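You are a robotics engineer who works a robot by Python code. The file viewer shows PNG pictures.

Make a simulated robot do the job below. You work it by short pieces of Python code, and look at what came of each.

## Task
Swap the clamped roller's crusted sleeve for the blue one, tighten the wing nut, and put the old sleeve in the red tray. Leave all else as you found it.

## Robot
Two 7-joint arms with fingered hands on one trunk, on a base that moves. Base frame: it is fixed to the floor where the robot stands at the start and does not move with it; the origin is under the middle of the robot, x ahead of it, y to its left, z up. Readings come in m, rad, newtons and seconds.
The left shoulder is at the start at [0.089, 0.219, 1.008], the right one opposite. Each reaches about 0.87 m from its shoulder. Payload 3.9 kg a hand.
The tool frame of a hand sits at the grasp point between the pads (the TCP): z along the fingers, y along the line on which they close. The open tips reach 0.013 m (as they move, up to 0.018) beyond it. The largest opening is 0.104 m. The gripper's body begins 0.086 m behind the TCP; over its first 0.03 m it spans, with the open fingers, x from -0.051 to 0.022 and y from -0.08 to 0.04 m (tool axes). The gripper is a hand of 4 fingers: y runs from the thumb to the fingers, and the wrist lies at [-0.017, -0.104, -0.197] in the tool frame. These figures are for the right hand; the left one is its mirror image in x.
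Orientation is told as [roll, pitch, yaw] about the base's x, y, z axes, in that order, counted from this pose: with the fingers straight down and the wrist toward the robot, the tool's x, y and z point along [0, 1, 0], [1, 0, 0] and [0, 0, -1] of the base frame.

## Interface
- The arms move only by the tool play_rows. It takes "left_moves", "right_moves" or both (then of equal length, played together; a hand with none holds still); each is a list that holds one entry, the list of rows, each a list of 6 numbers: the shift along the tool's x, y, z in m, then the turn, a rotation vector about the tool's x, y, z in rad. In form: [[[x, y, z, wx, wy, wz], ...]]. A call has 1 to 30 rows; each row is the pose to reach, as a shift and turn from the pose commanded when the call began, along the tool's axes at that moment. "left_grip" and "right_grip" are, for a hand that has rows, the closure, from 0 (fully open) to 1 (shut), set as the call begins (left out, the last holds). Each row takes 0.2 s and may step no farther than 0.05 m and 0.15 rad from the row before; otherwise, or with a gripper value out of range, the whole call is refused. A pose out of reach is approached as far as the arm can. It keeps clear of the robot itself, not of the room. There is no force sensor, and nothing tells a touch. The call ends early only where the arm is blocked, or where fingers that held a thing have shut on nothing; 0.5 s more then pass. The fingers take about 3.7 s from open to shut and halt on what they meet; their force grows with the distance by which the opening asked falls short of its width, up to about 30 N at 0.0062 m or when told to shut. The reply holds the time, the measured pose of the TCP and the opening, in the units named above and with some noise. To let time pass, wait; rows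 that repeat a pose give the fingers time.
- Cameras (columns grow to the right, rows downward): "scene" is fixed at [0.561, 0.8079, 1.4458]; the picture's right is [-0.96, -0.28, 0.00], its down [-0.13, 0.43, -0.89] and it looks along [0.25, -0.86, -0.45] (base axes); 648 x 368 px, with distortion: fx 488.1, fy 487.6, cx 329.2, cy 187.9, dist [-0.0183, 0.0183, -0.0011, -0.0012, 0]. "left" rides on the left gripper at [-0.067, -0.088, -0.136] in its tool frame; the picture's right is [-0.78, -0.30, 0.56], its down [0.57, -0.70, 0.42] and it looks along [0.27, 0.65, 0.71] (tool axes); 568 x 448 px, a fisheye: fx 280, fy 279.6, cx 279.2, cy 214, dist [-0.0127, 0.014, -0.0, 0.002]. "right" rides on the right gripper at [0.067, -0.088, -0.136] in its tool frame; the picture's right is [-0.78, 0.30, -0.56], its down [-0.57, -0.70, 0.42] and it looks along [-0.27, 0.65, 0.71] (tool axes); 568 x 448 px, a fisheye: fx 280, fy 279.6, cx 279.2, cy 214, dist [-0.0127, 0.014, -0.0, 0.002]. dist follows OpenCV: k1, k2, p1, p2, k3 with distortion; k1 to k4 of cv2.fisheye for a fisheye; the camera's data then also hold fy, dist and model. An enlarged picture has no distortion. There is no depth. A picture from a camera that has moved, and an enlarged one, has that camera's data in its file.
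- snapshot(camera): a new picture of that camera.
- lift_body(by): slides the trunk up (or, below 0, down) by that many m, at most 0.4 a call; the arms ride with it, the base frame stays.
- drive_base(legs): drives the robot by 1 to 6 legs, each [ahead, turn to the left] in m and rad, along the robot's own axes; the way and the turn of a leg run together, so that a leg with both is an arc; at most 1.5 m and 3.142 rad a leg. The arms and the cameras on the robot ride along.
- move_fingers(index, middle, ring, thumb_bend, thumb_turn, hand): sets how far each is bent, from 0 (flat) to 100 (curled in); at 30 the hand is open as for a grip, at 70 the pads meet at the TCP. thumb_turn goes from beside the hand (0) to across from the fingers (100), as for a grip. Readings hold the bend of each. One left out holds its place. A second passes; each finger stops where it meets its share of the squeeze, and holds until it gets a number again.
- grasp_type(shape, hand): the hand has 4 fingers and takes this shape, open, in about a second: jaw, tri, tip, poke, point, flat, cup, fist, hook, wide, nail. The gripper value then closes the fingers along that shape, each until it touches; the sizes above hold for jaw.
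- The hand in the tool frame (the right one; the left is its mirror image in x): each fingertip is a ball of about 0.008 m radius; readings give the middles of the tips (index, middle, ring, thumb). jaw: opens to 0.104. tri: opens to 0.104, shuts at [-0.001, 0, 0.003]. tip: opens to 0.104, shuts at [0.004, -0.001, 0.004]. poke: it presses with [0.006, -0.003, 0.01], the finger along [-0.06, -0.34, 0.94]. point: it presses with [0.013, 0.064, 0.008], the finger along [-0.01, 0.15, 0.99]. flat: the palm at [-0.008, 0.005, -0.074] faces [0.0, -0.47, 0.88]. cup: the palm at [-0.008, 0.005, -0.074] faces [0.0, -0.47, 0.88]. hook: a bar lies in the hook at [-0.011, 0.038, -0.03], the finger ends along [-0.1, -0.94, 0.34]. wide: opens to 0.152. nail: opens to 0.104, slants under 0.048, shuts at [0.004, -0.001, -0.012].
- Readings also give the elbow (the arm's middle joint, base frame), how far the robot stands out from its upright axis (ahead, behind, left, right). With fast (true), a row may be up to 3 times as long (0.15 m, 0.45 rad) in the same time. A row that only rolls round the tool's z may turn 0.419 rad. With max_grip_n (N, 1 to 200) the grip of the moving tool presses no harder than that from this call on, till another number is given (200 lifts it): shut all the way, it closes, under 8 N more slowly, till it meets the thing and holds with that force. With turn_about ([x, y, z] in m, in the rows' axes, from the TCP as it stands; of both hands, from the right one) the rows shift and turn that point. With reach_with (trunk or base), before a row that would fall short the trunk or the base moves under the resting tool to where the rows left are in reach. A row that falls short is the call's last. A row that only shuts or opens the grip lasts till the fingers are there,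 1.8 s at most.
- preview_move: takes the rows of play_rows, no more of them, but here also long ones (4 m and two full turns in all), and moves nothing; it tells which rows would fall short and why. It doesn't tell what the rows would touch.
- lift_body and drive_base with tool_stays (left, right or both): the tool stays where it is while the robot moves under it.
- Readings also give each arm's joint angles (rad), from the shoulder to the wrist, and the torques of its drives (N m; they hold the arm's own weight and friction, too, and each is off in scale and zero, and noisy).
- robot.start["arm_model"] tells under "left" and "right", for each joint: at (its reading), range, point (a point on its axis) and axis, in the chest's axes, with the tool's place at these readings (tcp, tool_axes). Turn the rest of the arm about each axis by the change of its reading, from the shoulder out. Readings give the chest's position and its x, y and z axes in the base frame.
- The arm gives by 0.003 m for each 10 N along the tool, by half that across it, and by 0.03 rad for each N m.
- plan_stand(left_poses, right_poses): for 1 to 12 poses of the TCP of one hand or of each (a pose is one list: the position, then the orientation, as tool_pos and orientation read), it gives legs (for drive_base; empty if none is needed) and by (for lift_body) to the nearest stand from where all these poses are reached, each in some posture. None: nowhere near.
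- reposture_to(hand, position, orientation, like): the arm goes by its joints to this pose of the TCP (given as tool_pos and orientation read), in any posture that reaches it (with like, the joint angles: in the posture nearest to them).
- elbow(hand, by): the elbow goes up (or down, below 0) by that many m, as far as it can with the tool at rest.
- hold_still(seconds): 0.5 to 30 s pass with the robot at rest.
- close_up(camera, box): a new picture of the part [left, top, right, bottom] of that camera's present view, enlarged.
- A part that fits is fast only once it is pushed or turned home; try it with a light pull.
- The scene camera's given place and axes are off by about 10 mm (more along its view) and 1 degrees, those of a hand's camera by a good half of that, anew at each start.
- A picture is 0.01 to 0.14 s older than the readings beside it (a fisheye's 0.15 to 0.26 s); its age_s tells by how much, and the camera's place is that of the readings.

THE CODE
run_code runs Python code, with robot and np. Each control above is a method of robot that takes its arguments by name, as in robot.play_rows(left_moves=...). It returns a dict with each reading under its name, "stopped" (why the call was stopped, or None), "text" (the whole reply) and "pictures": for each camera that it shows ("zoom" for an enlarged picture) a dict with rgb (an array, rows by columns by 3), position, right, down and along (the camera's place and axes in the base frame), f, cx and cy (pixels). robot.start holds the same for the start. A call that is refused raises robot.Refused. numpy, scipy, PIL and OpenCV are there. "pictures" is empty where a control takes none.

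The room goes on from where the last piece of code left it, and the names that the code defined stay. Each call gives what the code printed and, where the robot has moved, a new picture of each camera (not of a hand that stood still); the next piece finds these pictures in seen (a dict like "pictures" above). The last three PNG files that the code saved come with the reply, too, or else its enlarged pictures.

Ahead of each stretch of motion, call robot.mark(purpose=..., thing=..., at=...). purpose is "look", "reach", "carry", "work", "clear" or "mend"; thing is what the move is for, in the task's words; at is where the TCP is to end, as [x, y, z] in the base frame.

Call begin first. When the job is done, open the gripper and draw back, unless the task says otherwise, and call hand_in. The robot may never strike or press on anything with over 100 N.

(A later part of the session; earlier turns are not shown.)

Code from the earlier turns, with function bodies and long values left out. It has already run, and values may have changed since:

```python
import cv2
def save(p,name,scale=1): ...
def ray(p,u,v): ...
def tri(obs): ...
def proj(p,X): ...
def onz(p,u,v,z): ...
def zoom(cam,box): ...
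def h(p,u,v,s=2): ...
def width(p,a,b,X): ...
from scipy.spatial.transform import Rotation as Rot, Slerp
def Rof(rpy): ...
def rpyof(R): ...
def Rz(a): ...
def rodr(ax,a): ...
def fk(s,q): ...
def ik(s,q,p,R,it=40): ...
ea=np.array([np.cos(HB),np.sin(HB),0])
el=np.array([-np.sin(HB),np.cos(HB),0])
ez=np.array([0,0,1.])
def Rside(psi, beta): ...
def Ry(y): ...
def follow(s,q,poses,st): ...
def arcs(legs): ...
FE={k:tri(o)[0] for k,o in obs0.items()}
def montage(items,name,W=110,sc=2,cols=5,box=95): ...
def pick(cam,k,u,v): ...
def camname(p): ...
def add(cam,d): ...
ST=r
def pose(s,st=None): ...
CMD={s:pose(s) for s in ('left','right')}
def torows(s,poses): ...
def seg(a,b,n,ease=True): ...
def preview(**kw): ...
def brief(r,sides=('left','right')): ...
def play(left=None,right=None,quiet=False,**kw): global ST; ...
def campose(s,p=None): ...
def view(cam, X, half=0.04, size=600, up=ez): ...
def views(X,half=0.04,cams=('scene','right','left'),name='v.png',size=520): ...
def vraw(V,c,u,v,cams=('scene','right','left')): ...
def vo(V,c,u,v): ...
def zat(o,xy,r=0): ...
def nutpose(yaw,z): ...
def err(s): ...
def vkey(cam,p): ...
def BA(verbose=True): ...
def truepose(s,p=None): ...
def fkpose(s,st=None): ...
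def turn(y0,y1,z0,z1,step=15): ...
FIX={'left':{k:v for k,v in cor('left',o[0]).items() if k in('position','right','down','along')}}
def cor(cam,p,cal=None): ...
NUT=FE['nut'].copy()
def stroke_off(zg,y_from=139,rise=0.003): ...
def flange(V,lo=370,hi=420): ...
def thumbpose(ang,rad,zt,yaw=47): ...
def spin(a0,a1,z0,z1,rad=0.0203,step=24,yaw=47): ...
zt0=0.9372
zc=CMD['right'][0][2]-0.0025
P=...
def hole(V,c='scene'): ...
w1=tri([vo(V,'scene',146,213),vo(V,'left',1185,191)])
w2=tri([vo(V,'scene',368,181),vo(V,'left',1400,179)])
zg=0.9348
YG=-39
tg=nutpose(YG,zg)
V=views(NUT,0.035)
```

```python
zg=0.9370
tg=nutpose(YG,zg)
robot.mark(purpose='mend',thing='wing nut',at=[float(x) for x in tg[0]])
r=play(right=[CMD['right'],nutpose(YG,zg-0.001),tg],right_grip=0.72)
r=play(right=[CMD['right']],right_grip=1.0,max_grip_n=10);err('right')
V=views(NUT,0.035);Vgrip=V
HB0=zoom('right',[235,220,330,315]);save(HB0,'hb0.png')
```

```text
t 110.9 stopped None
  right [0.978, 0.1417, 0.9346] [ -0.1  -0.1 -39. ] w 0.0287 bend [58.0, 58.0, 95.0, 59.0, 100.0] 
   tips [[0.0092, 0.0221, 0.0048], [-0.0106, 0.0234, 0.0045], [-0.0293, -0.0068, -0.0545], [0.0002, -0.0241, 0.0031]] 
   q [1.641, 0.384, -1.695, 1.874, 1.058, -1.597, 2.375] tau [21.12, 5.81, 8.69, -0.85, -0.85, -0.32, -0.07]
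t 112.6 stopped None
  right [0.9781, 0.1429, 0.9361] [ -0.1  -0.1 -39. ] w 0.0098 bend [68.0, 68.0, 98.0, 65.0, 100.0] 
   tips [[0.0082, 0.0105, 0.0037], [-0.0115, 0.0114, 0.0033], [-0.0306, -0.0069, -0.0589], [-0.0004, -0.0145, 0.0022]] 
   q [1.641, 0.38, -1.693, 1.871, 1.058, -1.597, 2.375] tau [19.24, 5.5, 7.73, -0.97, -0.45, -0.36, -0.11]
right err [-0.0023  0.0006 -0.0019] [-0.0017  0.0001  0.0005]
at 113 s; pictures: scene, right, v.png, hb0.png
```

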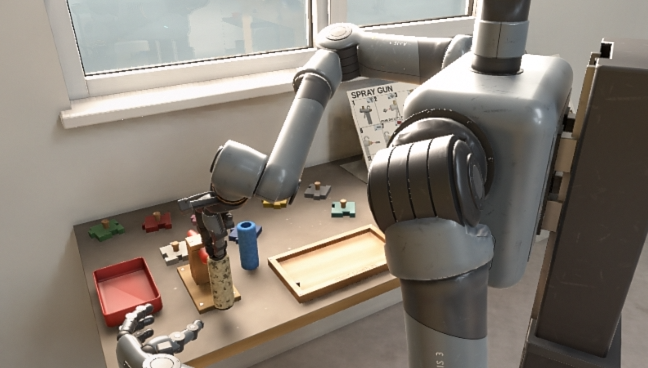

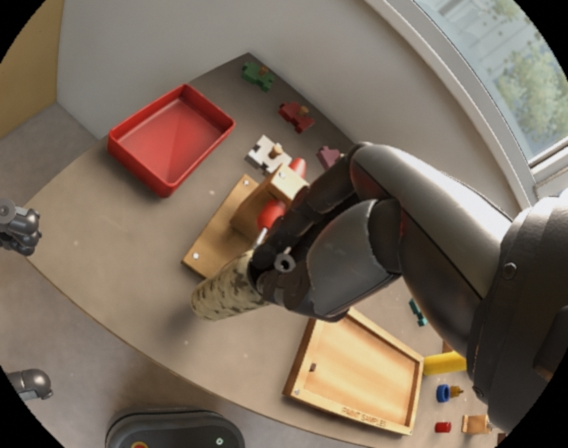

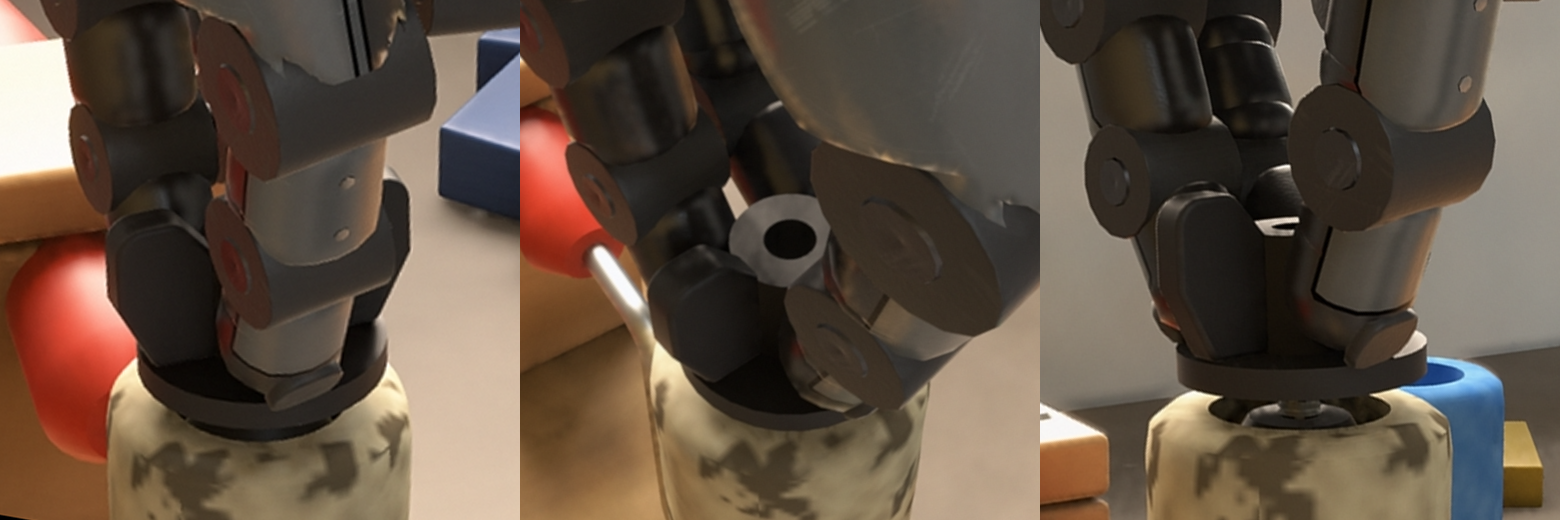

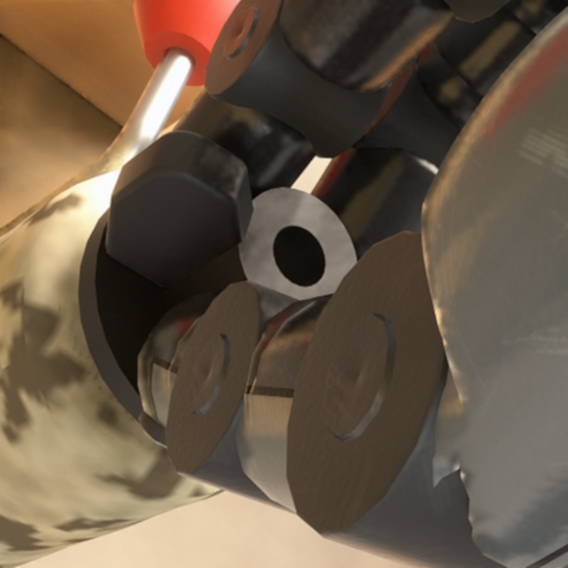

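```python
NUTGRIP=CMD['right']
tg=nutpose(YG,zg+0.028)
robot.mark(purpose='carry',thing='wing nut',at=[float(x) for x in tg[0]])
r=play(right=seg(CMD['right'],tg,6));err('right')
V=views(NUT+0.01*ez,0.04);Vlift=V
HB1=zoom('right',[235,220,330,315]);save(HB1,'hb1.png')
```

```text
t 114.1 stopped None
  right [0.9791, 0.1408, 0.9638] [ -0.1  -0.1 -39. ] w 0.0068 bend [68.0, 68.0, 100.0, 66.0, 100.0] 
   tips [[0.0083, 0.0089, 0.0041], [-0.0115, 0.0114, 0.0033], [-0.03, -0.0042, -0.0651], [0.0, -0.0136, 0.0038]] 
   q [1.669, 0.415, -1.642, 1.901, 1.098, -1.632, 2.347] tau [21.34, 6.27, 9.05, -1.29, -0.87, -0.35, -0.09]
right err [ 0.0003 -0.0015 -0.0007] [0.0004 0.0005 0.0013]
at 114 s; pictures: scene, right, v.png, hb1.png
```

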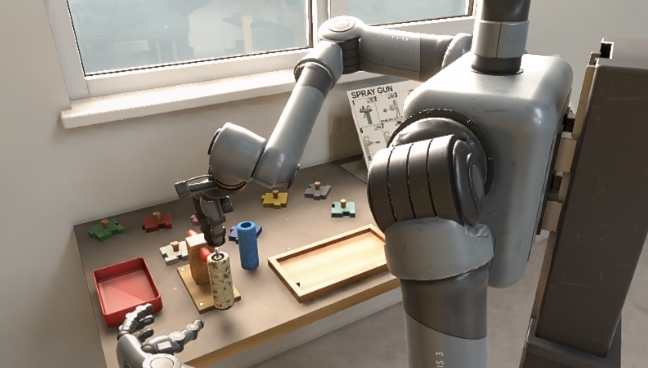

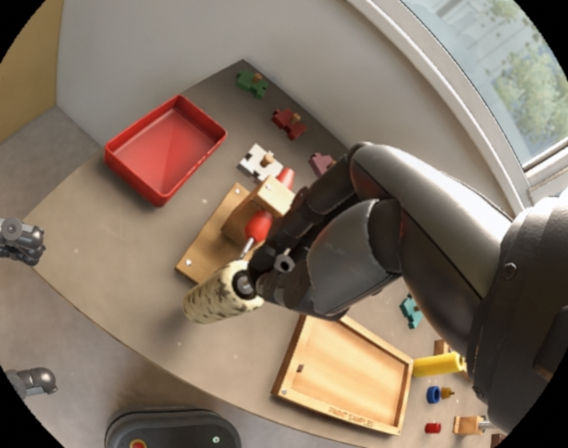

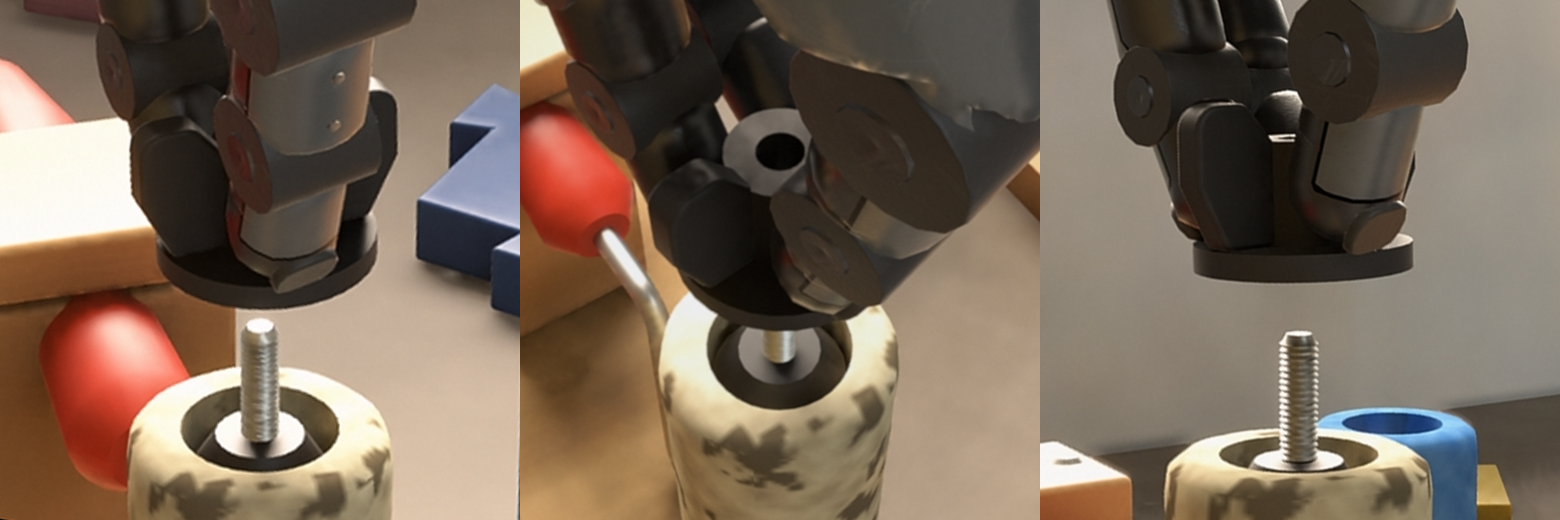

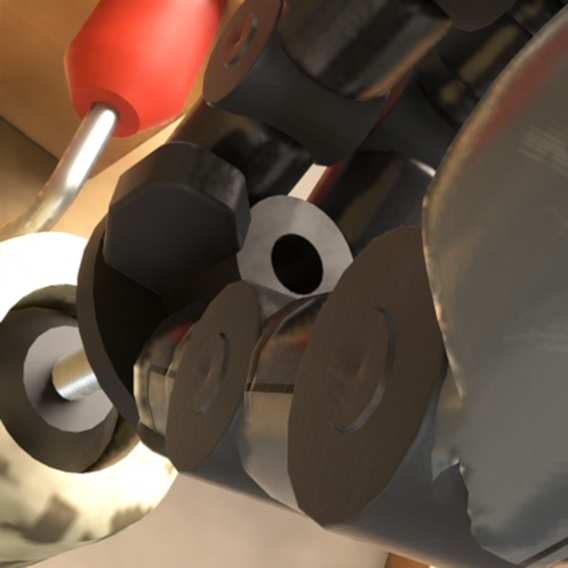

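```python
print('rod top',tri([vo(V,'scene',260,325),vo(V,'left',1299,333)]))
print('flange',tri([vo(V,'scene',267,248),vo(V,'left',1303,264)]))
T=views(np.array([1.21,0.145,0.79]),0.12,cams=('scene','right'),size=700)
```

```text
rod top (array([0.978 , 0.1408, 0.9312]), [0.0002, 0.0002])
flange (array([0.9795, 0.1355, 0.9415]), [0.0004, 0.0004])
at 114 s; pictures: v.png
```

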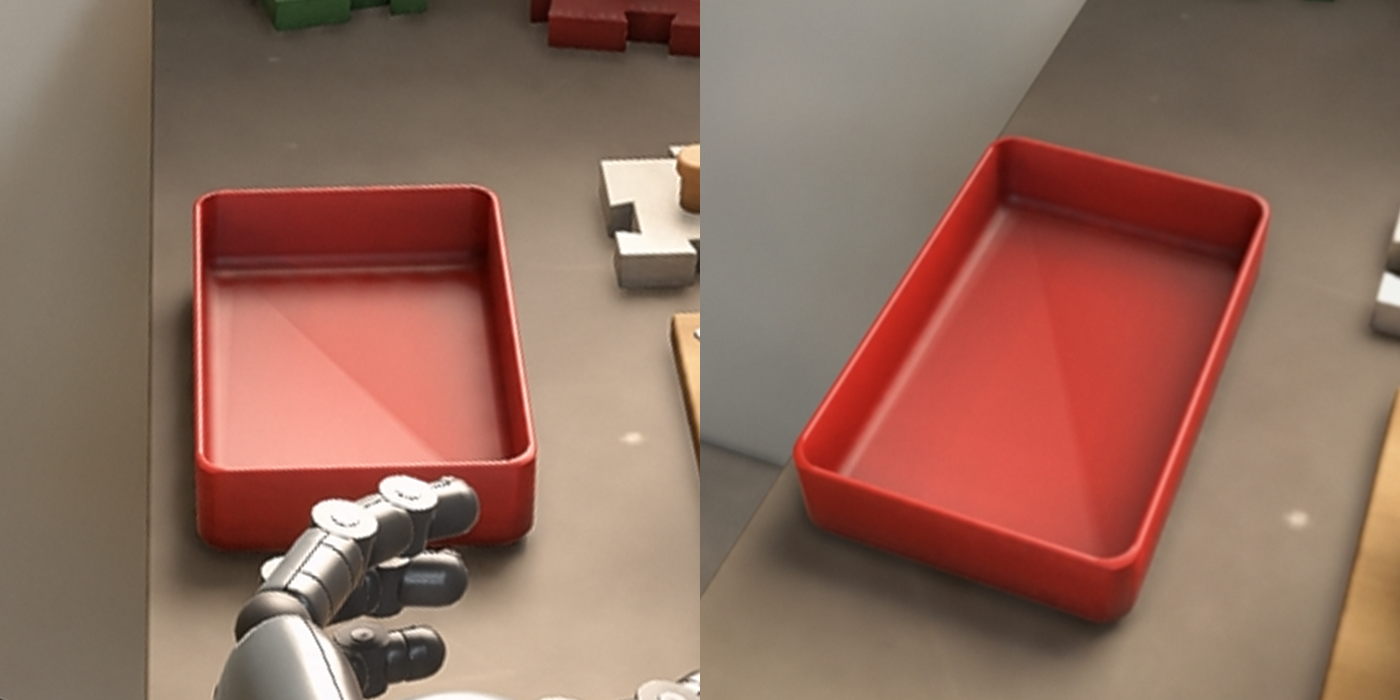

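```python
cs=[tri([vo(T,'scene',*a),vo(T,'right',*b)]) for a,b in [((198,192),(1000,134)),((494,185),(1272,201)),((534,460),(1132,566)),((199,471),(791,462))]]
print(cs);cs=np.array([c[0] for c in cs]);TRAY=cs.mean(0);print(TRAY,np.linalg.norm(cs-np.roll(cs,1,0),axis=1),np.degrees(np.arctan2(*(cs[0]+cs[1]-cs[2]-cs[3])[1::-1])))
ROD=np.array([0.9781,0.1406,0]);BLUE=FE['blue'].copy();print(BLUE,[FE['spot%d'%i][2] for i in range(1,6)])
ZT=0.768
Rg=Rside(-90,0)
G0=(ROD+0.865*ez-0.001*Rg[:,2],Rg)
TR=TRAY*[1,1,0]
Rl=Rside(-46,90);Rb=Rside(-50,10)
route=[G0,(G0[0]+0.145*ez,Rg),(TR+0.93*ez,Rl),(TR+0.795*ez,Rl),(TR+0.95*ez,Rl),(BLUE+0.12*ez-0.02*Rb[:,2],Rb),(BLUE-0.035*ez,Rb),(BLUE+0.15*ez,Rb),(ROD+1.02*ez,Rside(-85,10)),(ROD+0.88*ez,Rside(-85,10))]
preview(left=route)
print(follow('left',np.array(ST['left_joint angles']),route,(0.4813,0.1497,-11.9,ST['chest position'][2])),ST['chest position'])
PARK=(np.array([0.88,-0.19,0.99]),Ry(15))
preview(right=[PARK]);
```

```text
[(array([1.306 , 0.1268, 0.805 ]), [0.0017, 0.0017]), (array([1.236 , 0.0457, 0.8022]), [0.0013, 0.0013]), (array([1.1153, 0.1568, 0.7993]), [0.0008, 0.0008]), (array([1.1854, 0.239 , 0.8019]), [0.001, 0.001])]
[1.2107 0.1421 0.8021] [0.1648 0.1072 0.1641 0.1081] -42.76941519987983
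[ 1.0043 -0.031   0.879 ] [np.float64(0.7686451266170825), np.float64(0.7679879999959656), np.float64(0.7679341964454234), np.float64(0.767609801094351), np.float64(0.768237230824853)]
left hand would fall short: row 3, 4, 5, 6, 7, 8, 9, 10 (row 3: the arm would meet the other arm; short by 0.161 m and 1.117 rad; another posture of the arm reaches the last pose; with reach_with the robot looks for a place from which the rows are in reach)
left fingertips at the last pose, as now bent (base frame): [[1.022, 0.139, 0.891], [1.021, 0.142, 0.869], [1.022, 0.15, 0.847], [0.931, 0.134, 0.88]]
([0.52, 0.19, 0.3, 0.5, 0.26, 0.36, -0.09, 0.33, 0.19, 0.55], array([-0.2582,  0.6451, -0.564 ,  1.9598,  0.1537,  0.0544,  1.6946])) [0.48, 0.1514, 1.2133]
every row is in reach
right fingertips at the last pose, as now bent (base frame): [[0.886, -0.18, 0.984], [0.893, -0.198, 0.985], [0.883, -0.22, 1.053], [0.866, -0.194, 0.985]]
at 114 s; pictures: scene
```

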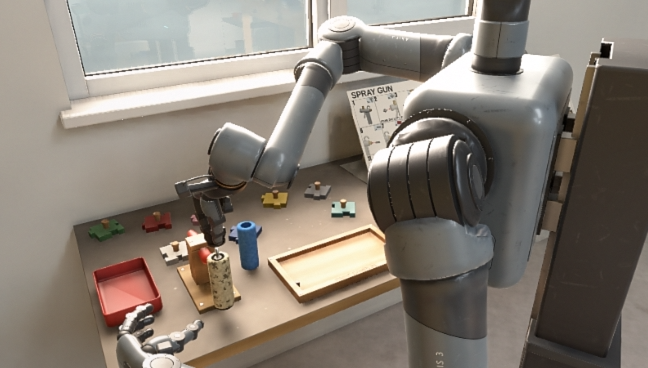

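```python
from scipy.interpolate import CubicSpline
def bez(pts,t):
    pts=[np.array(p,float) for p in pts]
    while len(pts)>1: pts=[a+(b-a)*t for a,b in zip(pts,pts[1:])]
    return pts[0]
def ss(t): t=np.clip(t,0,1);return 0.5*t+0.5*(3*t*t-2*t**3)
def curve(a,ctrl,b,n,r0=0,r1=1):
    rv=Rot.from_matrix(b[1]@a[1].T).as_rotvec()
    return [(bez([a[0],*ctrl,b[0]],ss(i/n)),Rot.from_rotvec(rv*ss((i/n-r0)/(r1-r0))).as_matrix()@a[1]) for i in range(1,n+1)]
n=14
Pr=curve(CMD['right'],[CMD['right'][0]+[-0.04,-0.05,0.05]],PARK,n)
Pl=curve(CMD['left'],[CMD['left'][0],G0[0]+[0,0.07,0]],G0,n)
pv=preview(left=Pl,right=Pr)
if 'every row' in pv['text']:
    robot.mark(purpose='reach',thing='crusted sleeve',at=[float(x) for x in G0[0]])
    FIXL=FIX.pop('left')
    r=play(left=Pl,right=Pr);err('left');err('right')
    V=views(ROD+0.865*ez,0.085)
    preview(left=route[1:])
```

```text
every row is in reach
left fingertips at the last pose, as now bent (base frame): [[1.021, 0.138, 0.876], [1.021, 0.137, 0.854], [1.022, 0.141, 0.831], [0.93, 0.139, 0.865]]
right fingertips at the last pose, as now bent (base frame): [[0.886, -0.18, 0.984], [0.893, -0.198, 0.985], [0.883, -0.22, 1.053], [0.866, -0.194, 0.985]]
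t 118.6 stopped None
  left [0.9762, 0.1424, 0.8658] [-90.1   0.2  -0.2] w 0.075 bend [41.0, 41.0, 41.0, 41.0, 99.0] 
   tips [[-0.0115, 0.0454, 0.004], [0.0108, 0.0448, 0.0033], [0.0339, 0.0461, -0.0005], [0.0003, -0.0461, 0.0031]] 
   q [-0.311, 0.218, -0.094, 1.904, 1.751, -0.653, 0.021] tau [4.88, 1.95, 2.01, 8.78, 0.53, -0.05, -0.03]
  right [0.8776, -0.1918, 0.9877] [ 0.2 -0.1 14.7] w 0.0079 bend [69.0, 69.0, 100.0, 66.0, 100.0] 
   tips [[0.0083, 0.0089, 0.0041], [-0.0116, 0.0094, 0.0029], [-0.03, -0.0042, -0.0651], [0.0, -0.0136, 0.0038]] 
   q [-0.044, 0.819, 0.037, 2.45, 0.897, -1.478, 0.187] tau [10.31, 7.74, 5.95, 2.91, -0.56, 0.66, 0.0]
left err [-0.0013 -0.0004 -0.0004] [-0.0008  0.0007 -0.002 ]
right err [-0.0028 -0.0028 -0.0003] [ 0.0036 -0.0017 -0.0044]
left hand would fall short: row 6, 7 (row 6: joint 7 at its end (1 is at the shoulder); short by 0.061 m and 0.0 rad; another posture of the arm reaches the last pose; with reach_with the robot looks for a place from which the rows are in reach)
left fingertips at the last pose, as now bent (base frame): [[1.022, 0.139, 0.891], [1.021, 0.142, 0.869], [1.022, 0.15, 0.847], [0.931, 0.134, 0.88]]
at 119 s; pictures: scene, right, left, v.png
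```

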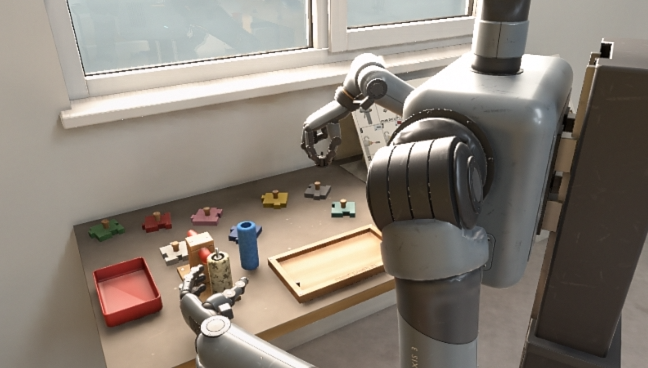

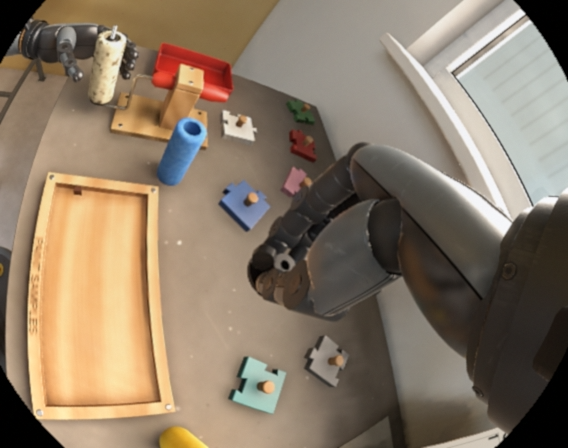

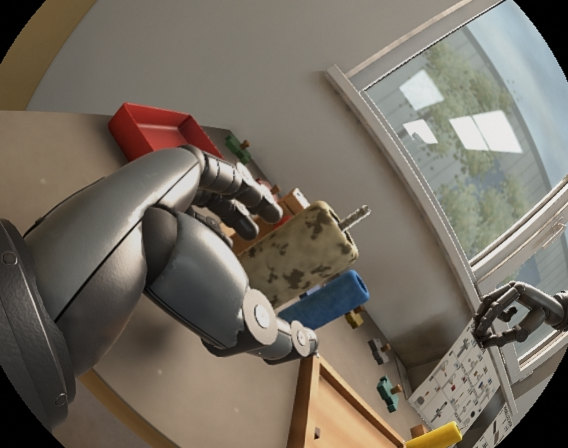

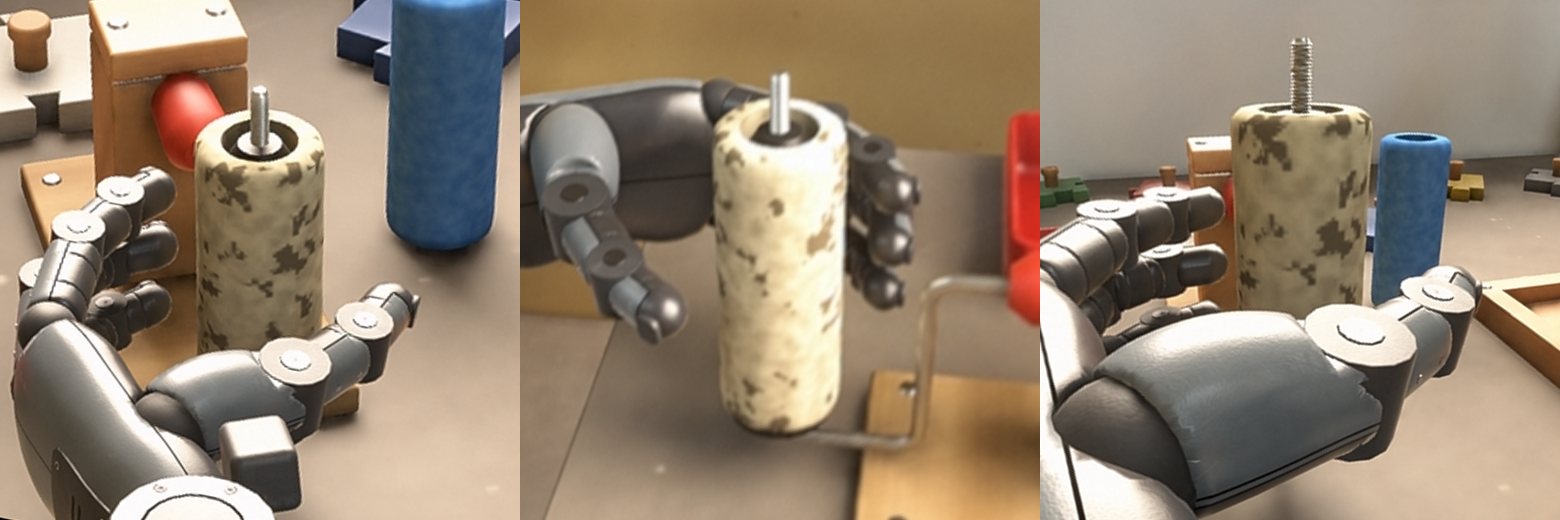

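```python
robot.mark(purpose='work',thing='crusted sleeve',at=[float(x) for x in G0[0]+0.145*ez])
r=play(left=[CMD['left']],left_grip=1.0,max_grip_n=15);err('left')
V=views(ROD+0.865*ez,0.085,name='v1.png')
r=play(left=seg(CMD['left'],(G0[0]+0.03*ez,Rg),5));err('left')
V=views(ROD+0.865*ez,0.085)
```

```text
t 120.9 stopped None
  left [0.9761, 0.1421, 0.8658] [-90.1   0.1  -0.2] w 0.0374 bend [56.0, 56.0, 56.0, 56.0, 100.0] 
   tips [[-0.0097, 0.0259, 0.0037], [0.0102, 0.0273, 0.0041], [0.0321, 0.0269, 0.0003], [0.0005, -0.0263, 0.0013]] 
   q [-0.311, 0.218, -0.094, 1.904, 1.751, -0.654, 0.019] tau [5.44, 1.22, 2.22, 7.99, 0.58, -0.17, -0.1]
left err [-0.0014 -0.0007 -0.0003] [-0.     -0.0004 -0.0022]
t 122.3 stopped None
  left [0.9766, 0.1405, 0.8961] [-90.1   0.2  -0.2] w 0.0366 bend [57.0, 56.0, 56.0, 56.0, 100.0] 
   tips [[-0.0097, 0.0259, 0.0037], [0.0107, 0.0257, 0.0047], [0.0328, 0.0257, -0.0003], [0.0001, -0.0264, 0.0031]] 
   q [-0.325, 0.264, -0.12, 2.009, 1.67, -0.602, 0.157] tau [5.14, 2.37, 1.83, 8.65, 0.66, 0.11, -0.01]
left err [-0.0008 -0.0005 -0.0004] [ 0.0022  0.002  -0.0034]
at 122 s; pictures: scene, left, v1.png, v.png
```

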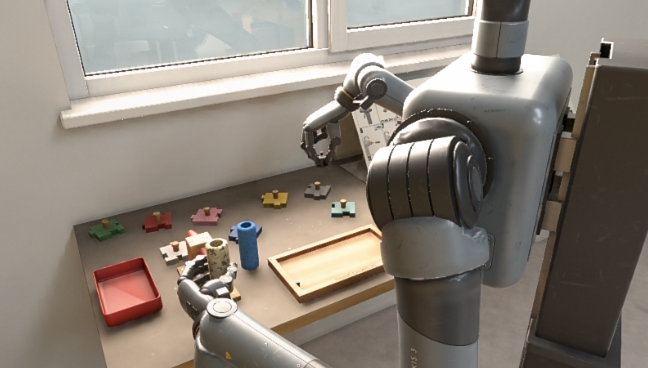

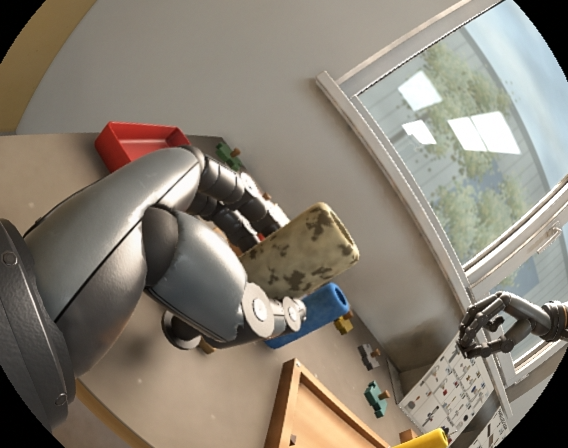

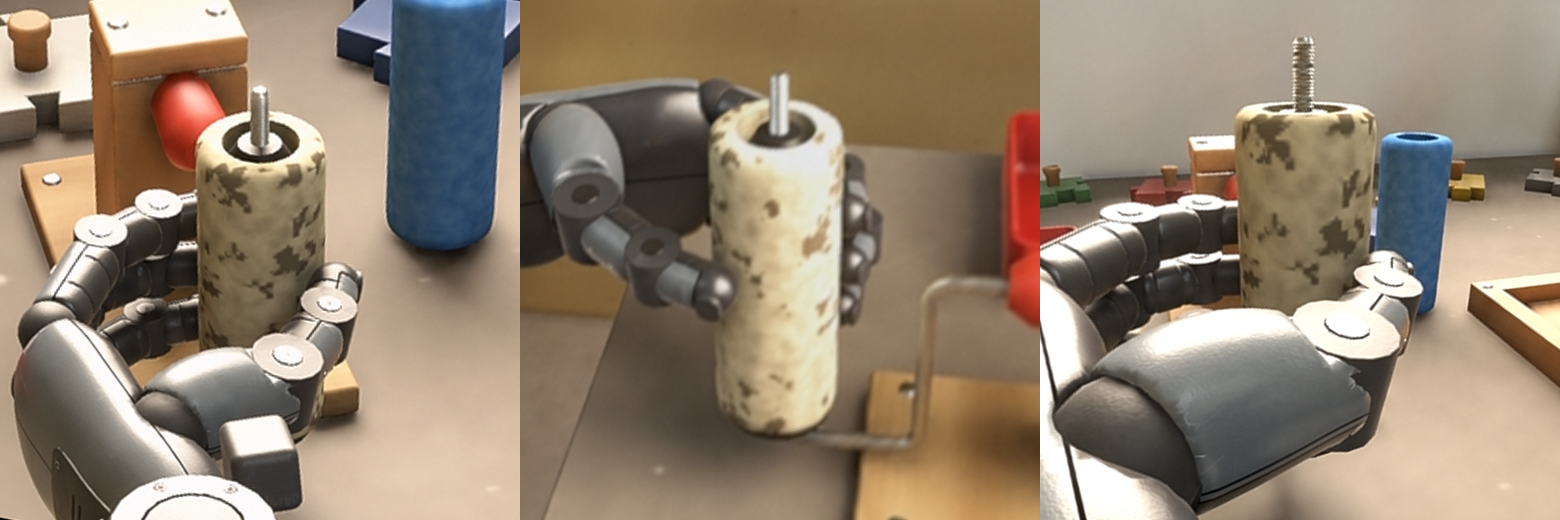

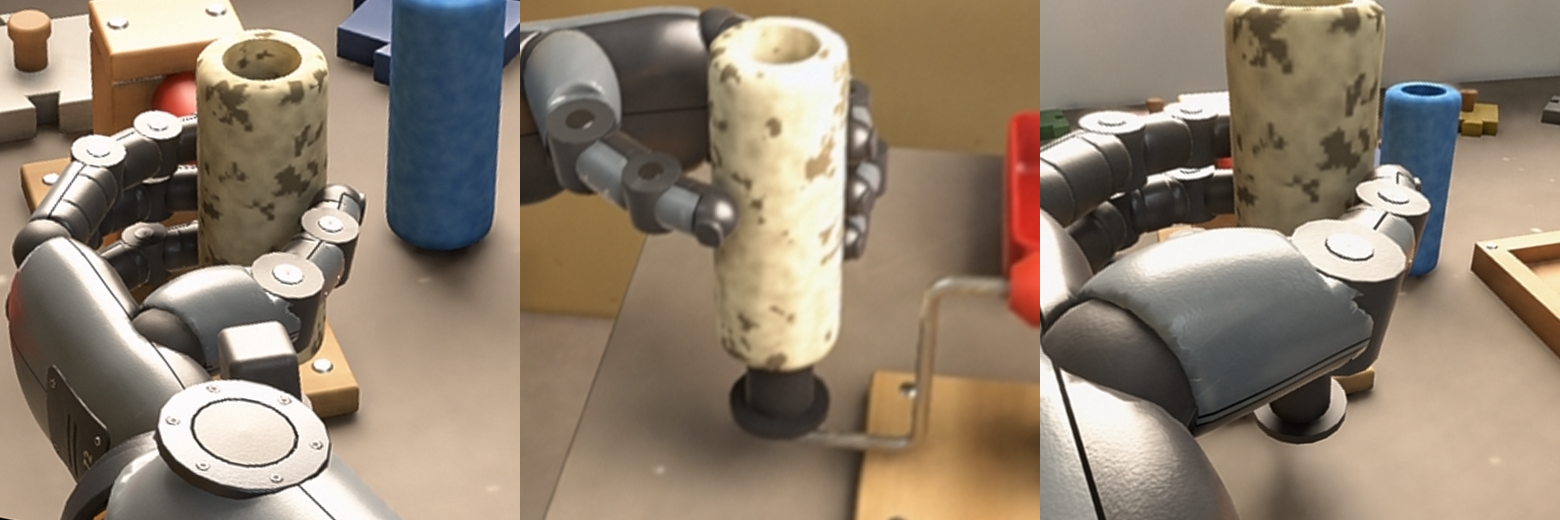

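```python
Rl=Rside(-45,90)
LAY=TR+0.008*ea
top=(G0[0]+0.147*ez,Rg)
P=seg(CMD['left'],top,7,ease=False)+curve(top,[top[0]+[0.01,0,0.05],LAY+1.02*ez],(LAY+0.85*ez,Rl),18,0.08,0.95)
pv=preview(left=P+[(LAY+0.793*ez,Rl)])
if 'every row' in pv['text']:
    robot.mark(purpose='carry',thing='crusted sleeve',at=[float(x) for x in LAY+0.793*ez])
    r=play(left=P);err('left')
    V=views(TR+0.82*ez,0.12)
    W=views(ROD+0.865*ez,0.085,cams=('scene','right'),name='v1.png')
```

```text
every row is in reach
left fingertips at the last pose, as now bent (base frame): [[1.239, 0.148, 0.789], [1.225, 0.162, 0.789], [1.21, 0.177, 0.793], [1.196, 0.118, 0.79]]
t 127.8 stopped None
  left [1.215, 0.1369, 0.8517] [-0.2  0.1 45.1] w 0.0365 bend [57.0, 56.0, 56.0, 56.0, 100.0] 
   tips [[-0.0097, 0.0259, 0.0037], [0.0107, 0.0257, 0.0047], [0.0328, 0.0257, -0.0003], [-0.0014, -0.0259, 0.0038]] 
   q [0.962, 0.134, -0.717, 0.782, 0.087, -1.513, 1.656] tau [20.96, 2.53, 3.37, 5.34, -1.37, 0.05, 0.05]
left err [-0.0021 -0.0013  0.0005] [-0.0025 -0.0003  0.0014]
at 128 s; pictures: scene, left, v.png, v1.png
```

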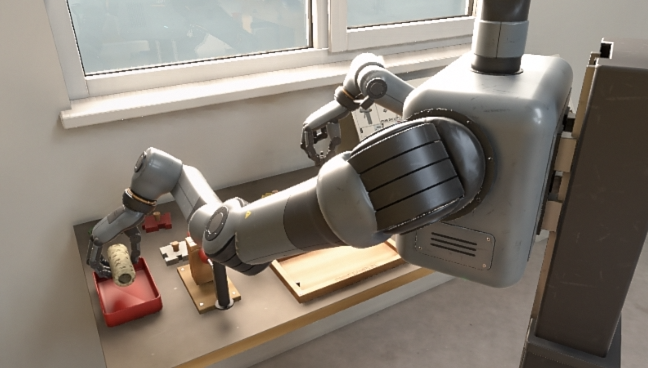

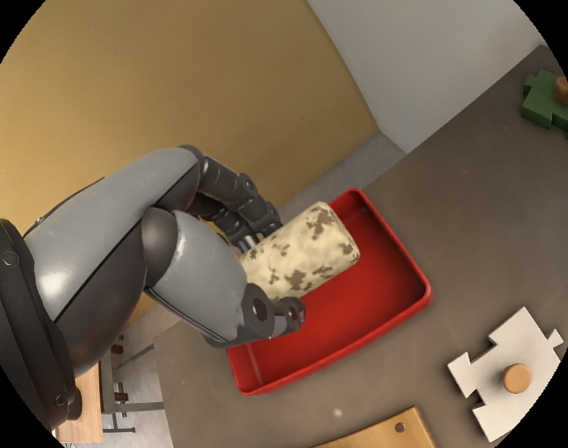

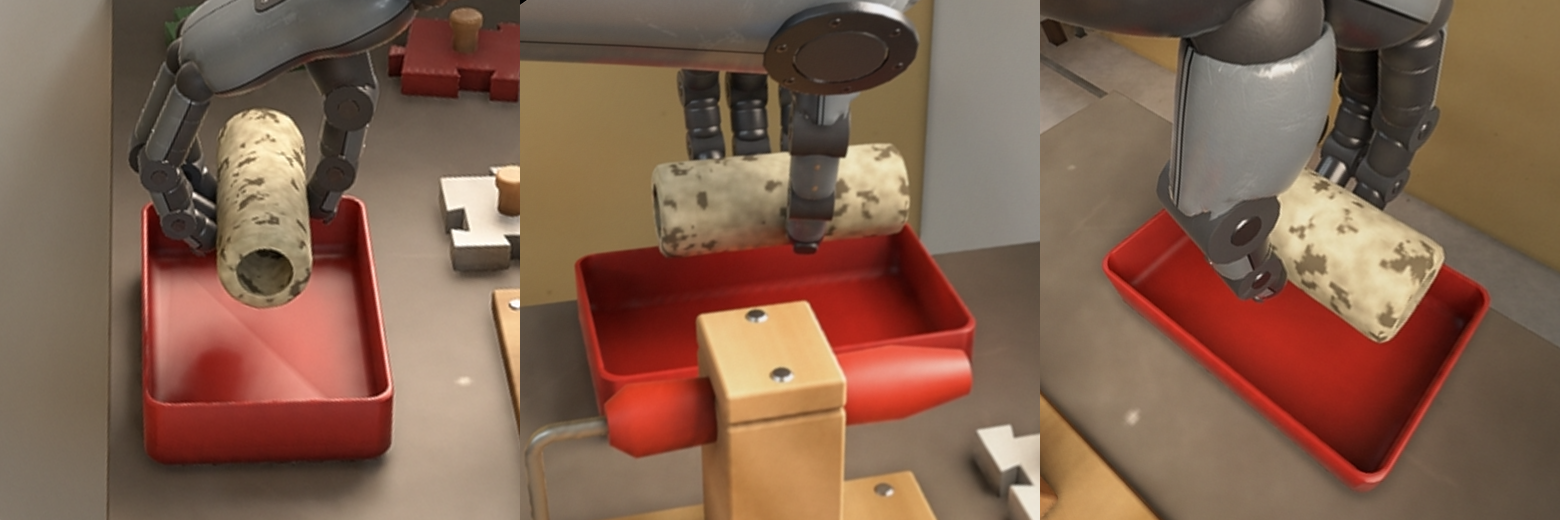

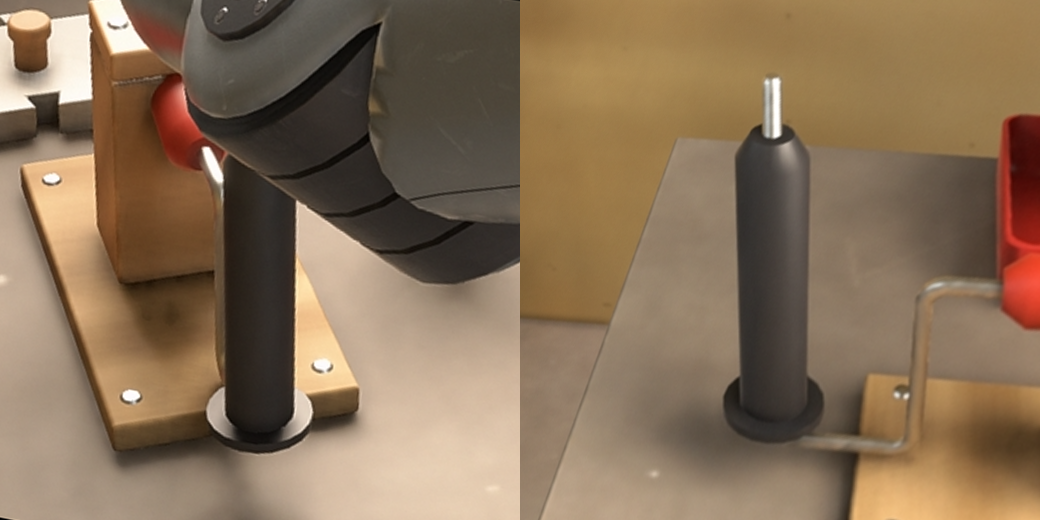

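```python
def armpts(s,q):
    _,_,P,_=fk(s,np.array(q));C=np.array(ST['chest axes']).T;return P@C.T+ST['chest position']
def ikw(s,q,p,R):
    C=np.array(ST['chest axes']).T;return ik(s,np.array(q),C.T@(p-ST['chest position']),C.T@R,6)
tg=(LAY+0.7925*ez-0.001*el,Rside(-43.5,90))
q,e,mg=ikw('left',ST['left_joint angles'],*tg);AP=armpts('left',q);print(armpts('left',ST['left_joint angles'])[3:],AP[3:],e)
def segdist(a,b,x):
    t=np.clip((x-a)@(b-a)/((b-a)@(b-a)),0,1);return np.linalg.norm(a+t*(b-a)-x)
d1=min(segdist(AP[i],AP[i+1],FE['rod']) for i in (3,4,5));d2=min(segdist(AP[i],AP[i+1],FE['s1']) for i in (3,4,5));print(d1,d2)
if min(d1,d2)>0.075:
    r=play(left=seg(CMD['left'],tg,6));err('left')
    V=views(TR+0.8*ez,0.1,name='v1.png')
```

```text
[[0.8446 0.2777 1.0656]
 [0.9319 0.2136 1.0333]
 [1.1278 0.076  1.0485]
 [1.1512 0.0993 1.0045]] [[0.8369 0.2321 1.0824]
 [0.9246 0.186  1.0279]
 [1.1318 0.0716 0.989 ]
 [1.1545 0.0957 0.9451]] 2.607407927075129e-09
0.08528075779556658 0.09765288899871623
t 129.4 stopped None
  left [1.212, 0.1353, 0.7951] [ 0.   0.  46.5] w 0.0365 bend [57.0, 56.0, 56.0, 56.0, 100.0] 
   tips [[-0.0088, 0.0247, 0.0039], [0.0107, 0.0257, 0.0047], [0.0328, 0.0257, -0.0003], [-0.0014, -0.0259, 0.0038]] 
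   q [1.019, 0.023, -0.778, 0.463, 0.117, -1.321, 1.733] tau [18.4, 2.59, 1.81, 4.86, -1.06, -0.03, 0.01]
left err [-0.0025 -0.002   0.0019] [0.0003 0.0025 0.0015]
at 129 s; pictures: scene, left, v1.png
```

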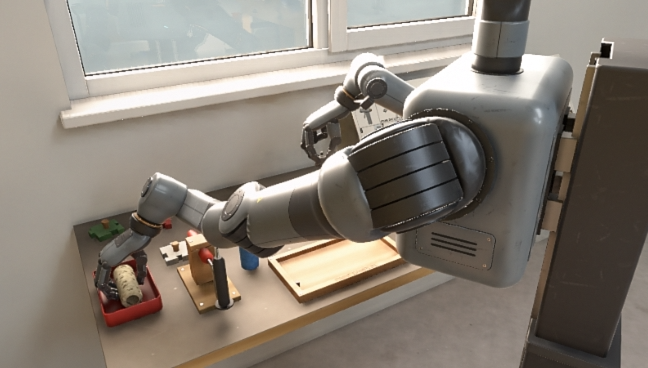

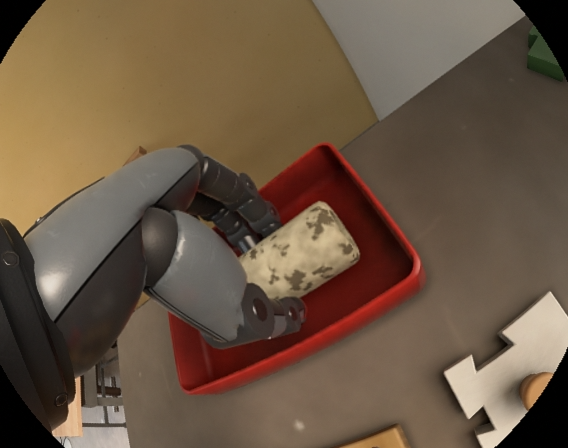

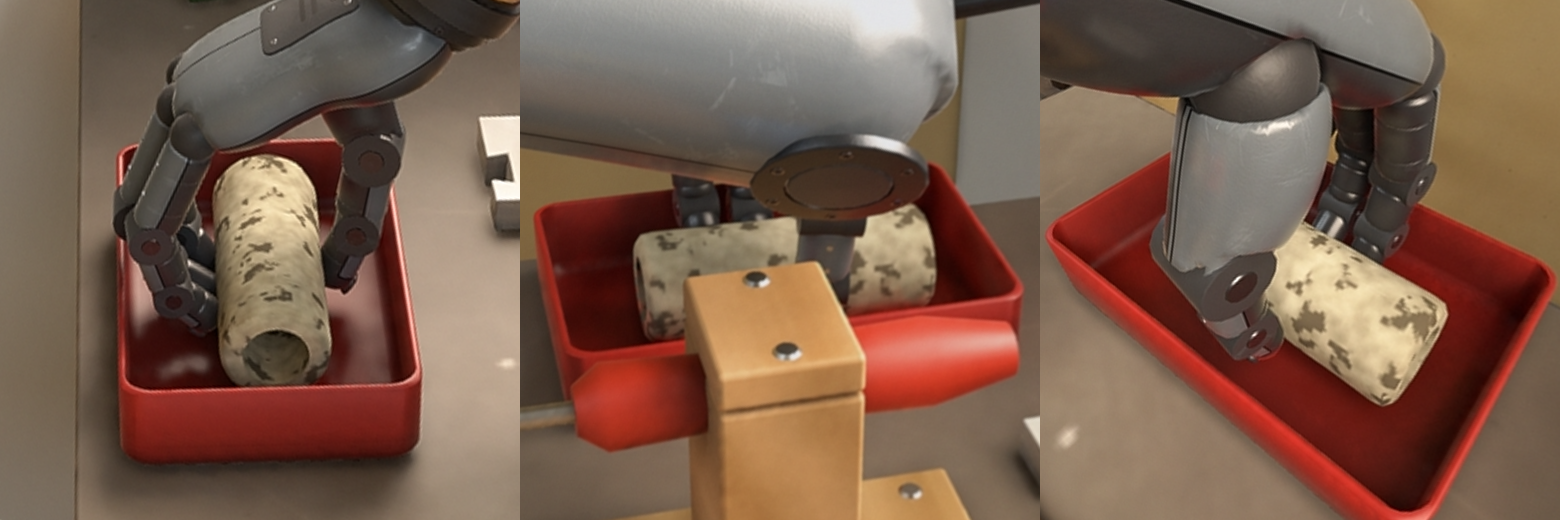

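```python
robot.mark(purpose='clear',thing='crusted sleeve',at=[float(x) for x in CMD['left'][0]+0.1*ez])
r=play(left=[CMD['left']],left_grip=0.54)
V=views(TR+0.8*ez,0.1)
up=(CMD['left'][0]+0.12*ez,CMD['left'][1])
for psi,be in [(-50,0),(-56,0),(-62,0),(-56,8),(-62,8)]:
    Rb=Rside(psi,be);B_=BLUE*[1,1,0]
    print(psi,be);preview(left=[up,(B_+0.95*ez,Rb),(B_+0.845*ez,Rb),(B_+1.0*ez,Rb),(ROD+1.03*ez,Rside(-85,be)),(ROD+0.88*ez,Rside(-85,be))])
for y in (-45,-80):
    Rb=Ry(y);print('top',y);preview(left=[up,(B_+0.95*ez,Rb),(B_+0.855*ez,Rb),(B_+1.0*ez,Rb),(ROD+1.035*ez,Ry(y-20)),(ROD+0.89*ez,Ry(y-20))])
```

```text
t 130.5 stopped None
  left [1.2127, 0.135, 0.7933] [ 0.   0.  46.5] w 0.0456 bend [52.0, 52.0, 52.0, 53.0, 100.0] 
   tips [[-0.0103, 0.0307, 0.0041], [0.0112, 0.031, 0.0035], [0.0324, 0.031, 0.0], [0.0001, -0.0328, 0.0036]] 
   q [1.018, 0.023, -0.778, 0.463, 0.117, -1.319, 1.733] tau [19.94, 2.9, 1.86, 4.94, -1.33, -0.14, 0.05]
-50 0
left hand would fall short: row 2, 3, 4 (row 2: joint 7 at its end (1 is at the shoulder); short by 0.015 m and 0.087 rad; another posture of the arm reaches the last pose; with reach_with the robot looks for a place from which the rows are in reach)
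left fingertips at the last pose, as now bent (base frame): [[1.007, 0.139, 0.89], [1.007, 0.139, 0.869], [1.007, 0.143, 0.848], [0.945, 0.135, 0.88]]
-56 0
left hand would fall short: row 2, 3, 4 (row 2: joint 7 at its end (1 is at the shoulder); short by 0.015 m and 0.087 rad; another posture of the arm reaches the last pose; with reach_with the robot looks for a place from which the rows are in reach)
left fingertips at the last pose, as now bent (base frame): [[1.007, 0.139, 0.89], [1.007, 0.139, 0.869], [1.007, 0.143, 0.848], [0.945, 0.135, 0.88]]
-62 0
left hand would fall short: row 2, 3, 4 (row 2: joint 7 at its end (1 is at the shoulder); short by 0.012 m and 0.07 rad; another posture of the arm reaches the last pose; with reach_with the robot looks for a place from which the rows are in reach)
left fingertips at the last pose, as now bent (base frame): [[1.007, 0.139, 0.89], [1.007, 0.139, 0.869], [1.007, 0.143, 0.848], [0.945, 0.135, 0.88]]
-56 8
left hand would fall short: row 3, 4 (row 3: joint 7 at its end (1 is at the shoulder); short by 0.07 m and 0.0 rad; another posture of the arm reaches the last pose; with reach_with the robot looks for a place from which the rows are in reach)
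left fingertips at the last pose, as now bent (base frame): [[1.008, 0.138, 0.89], [1.007, 0.141, 0.869], [1.007, 0.148, 0.849], [0.945, 0.135, 0.88]]
-62 8
left hand would fall short: row 3, 4 (row 3: joint 7 at its end (1 is at the shoulder); short by 0.067 m and 0.0 rad; another posture of the arm reaches the last pose; with reach_with the robot looks for a place from which the rows are in reach)
left fingertips at the last pose, as now bent (base frame): [[1.008, 0.138, 0.89], [1.007, 0.141, 0.869], [1.007, 0.148, 0.849], [0.945, 0.135, 0.88]]
top -45
every row is in reach
left fingertips at the last pose, as now bent (base frame): [[0.98, 0.108, 0.886], [0.999, 0.117, 0.886], [1.018, 0.126, 0.89], [0.963, 0.17, 0.887]]
top -80
every row is in reach
left fingertips at the last pose, as now bent (base frame): [[0.961, 0.112, 0.887], [0.982, 0.108, 0.886], [1.002, 0.105, 0.89], [0.982, 0.172, 0.887]]
at 131 s; pictures: scene, left, v.png
```

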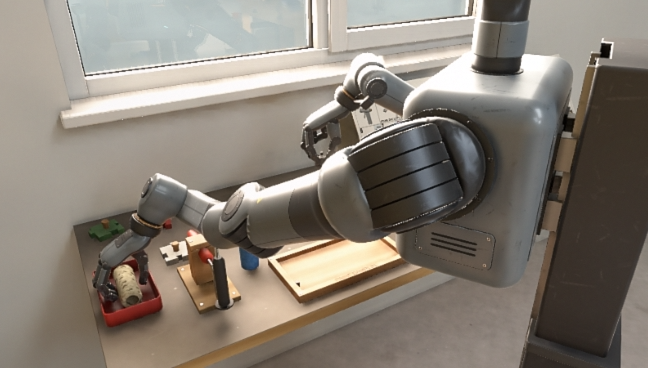

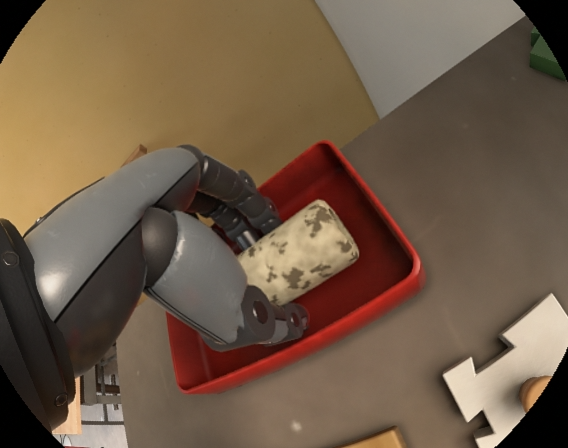

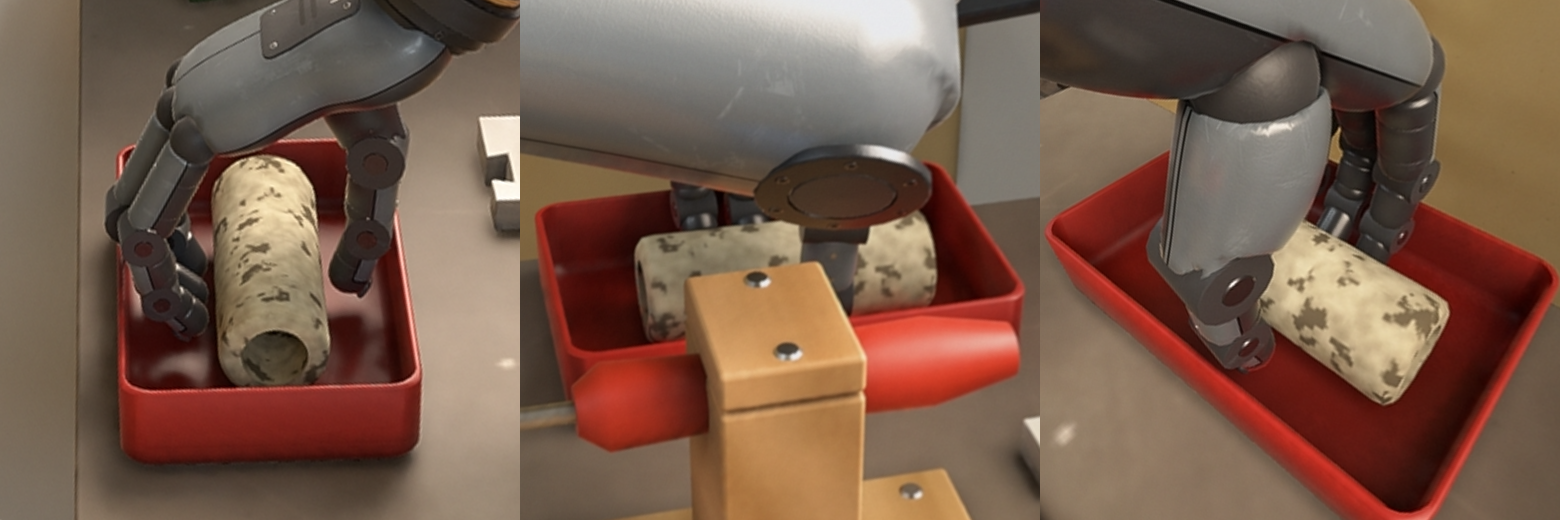

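```python
B_=BLUE*[1,1,0];Rb=Ry(-48)
a0=CMD['left'];a1=(a0[0]+0.05*ez,a0[1]);tg=(B_+0.94*ez,Rb)
P=[(a0[0]+d*ez,a0[1]) for d in (0.01,0.028,0.05)]+curve(a1,[a1[0]+0.13*ez,B_+[0.06,0.05,1.0]],tg,16,0.05,1)
pv=preview(left=P)
print(np.array([p for p,R in P]).round(3))
if 'every row' in pv['text']:
    robot.mark(purpose='reach',thing='blue sleeve',at=[float(x) for x in B_+0.858*ez])
    r=play(left=P);err('left')
    r=robot.grasp_type(shape='tri',hand='left');ST=r
    V=views(BLUE,0.06)
```

```text
every row is in reach
left fingertips at the last pose, as now bent (base frame): [[1.016, -0.061, 0.937], [1.031, -0.047, 0.937], [1.047, -0.033, 0.941], [0.981, -0.007, 0.938]]
[[ 1.216  0.136  0.802]
 [ 1.216  0.136  0.82 ]
 [ 1.216  0.136  0.842]
 [ 1.215  0.135  0.856]
 [ 1.213  0.134  0.873]
 [ 1.208  0.13   0.891]
 [ 1.199  0.123  0.909]
 [ 1.187  0.114  0.926]
 [ 1.172  0.102  0.941]
 [ 1.153  0.087  0.953]
 [ 1.133  0.071  0.962]
 [ 1.111  0.054  0.968]
 [ 1.089  0.037  0.97 ]
 [ 1.069  0.021  0.969]
 [ 1.05   0.006  0.966]
 [ 1.034 -0.007  0.96 ]
 [ 1.021 -0.017  0.953]
 [ 1.011 -0.025  0.946]
 [ 1.004 -0.031  0.94 ]]
t 134.9 stopped None
  left [1.0017, -0.0316, 0.9409] [ -0.2   0.2 -48.1] w 0.0467 bend [52.0, 52.0, 52.0, 52.0, 100.0] 
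   tips [[-0.0103, 0.0307, 0.0041], [0.0112, 0.031, 0.0035], [0.0324, 0.031, 0.0], [0.0001, -0.0328, 0.0036]] 
   q [0.702, 0.34, -0.84, 1.84, 0.476, -1.381, 0.538] tau [15.31, 0.28, 6.17, 6.09, -0.92, 0.74, 0.02]
left err [-0.0014 -0.0008 -0.0005] [ 0.0007  0.0032 -0.0028]
at 136 s; pictures: scene, left, v.png
```

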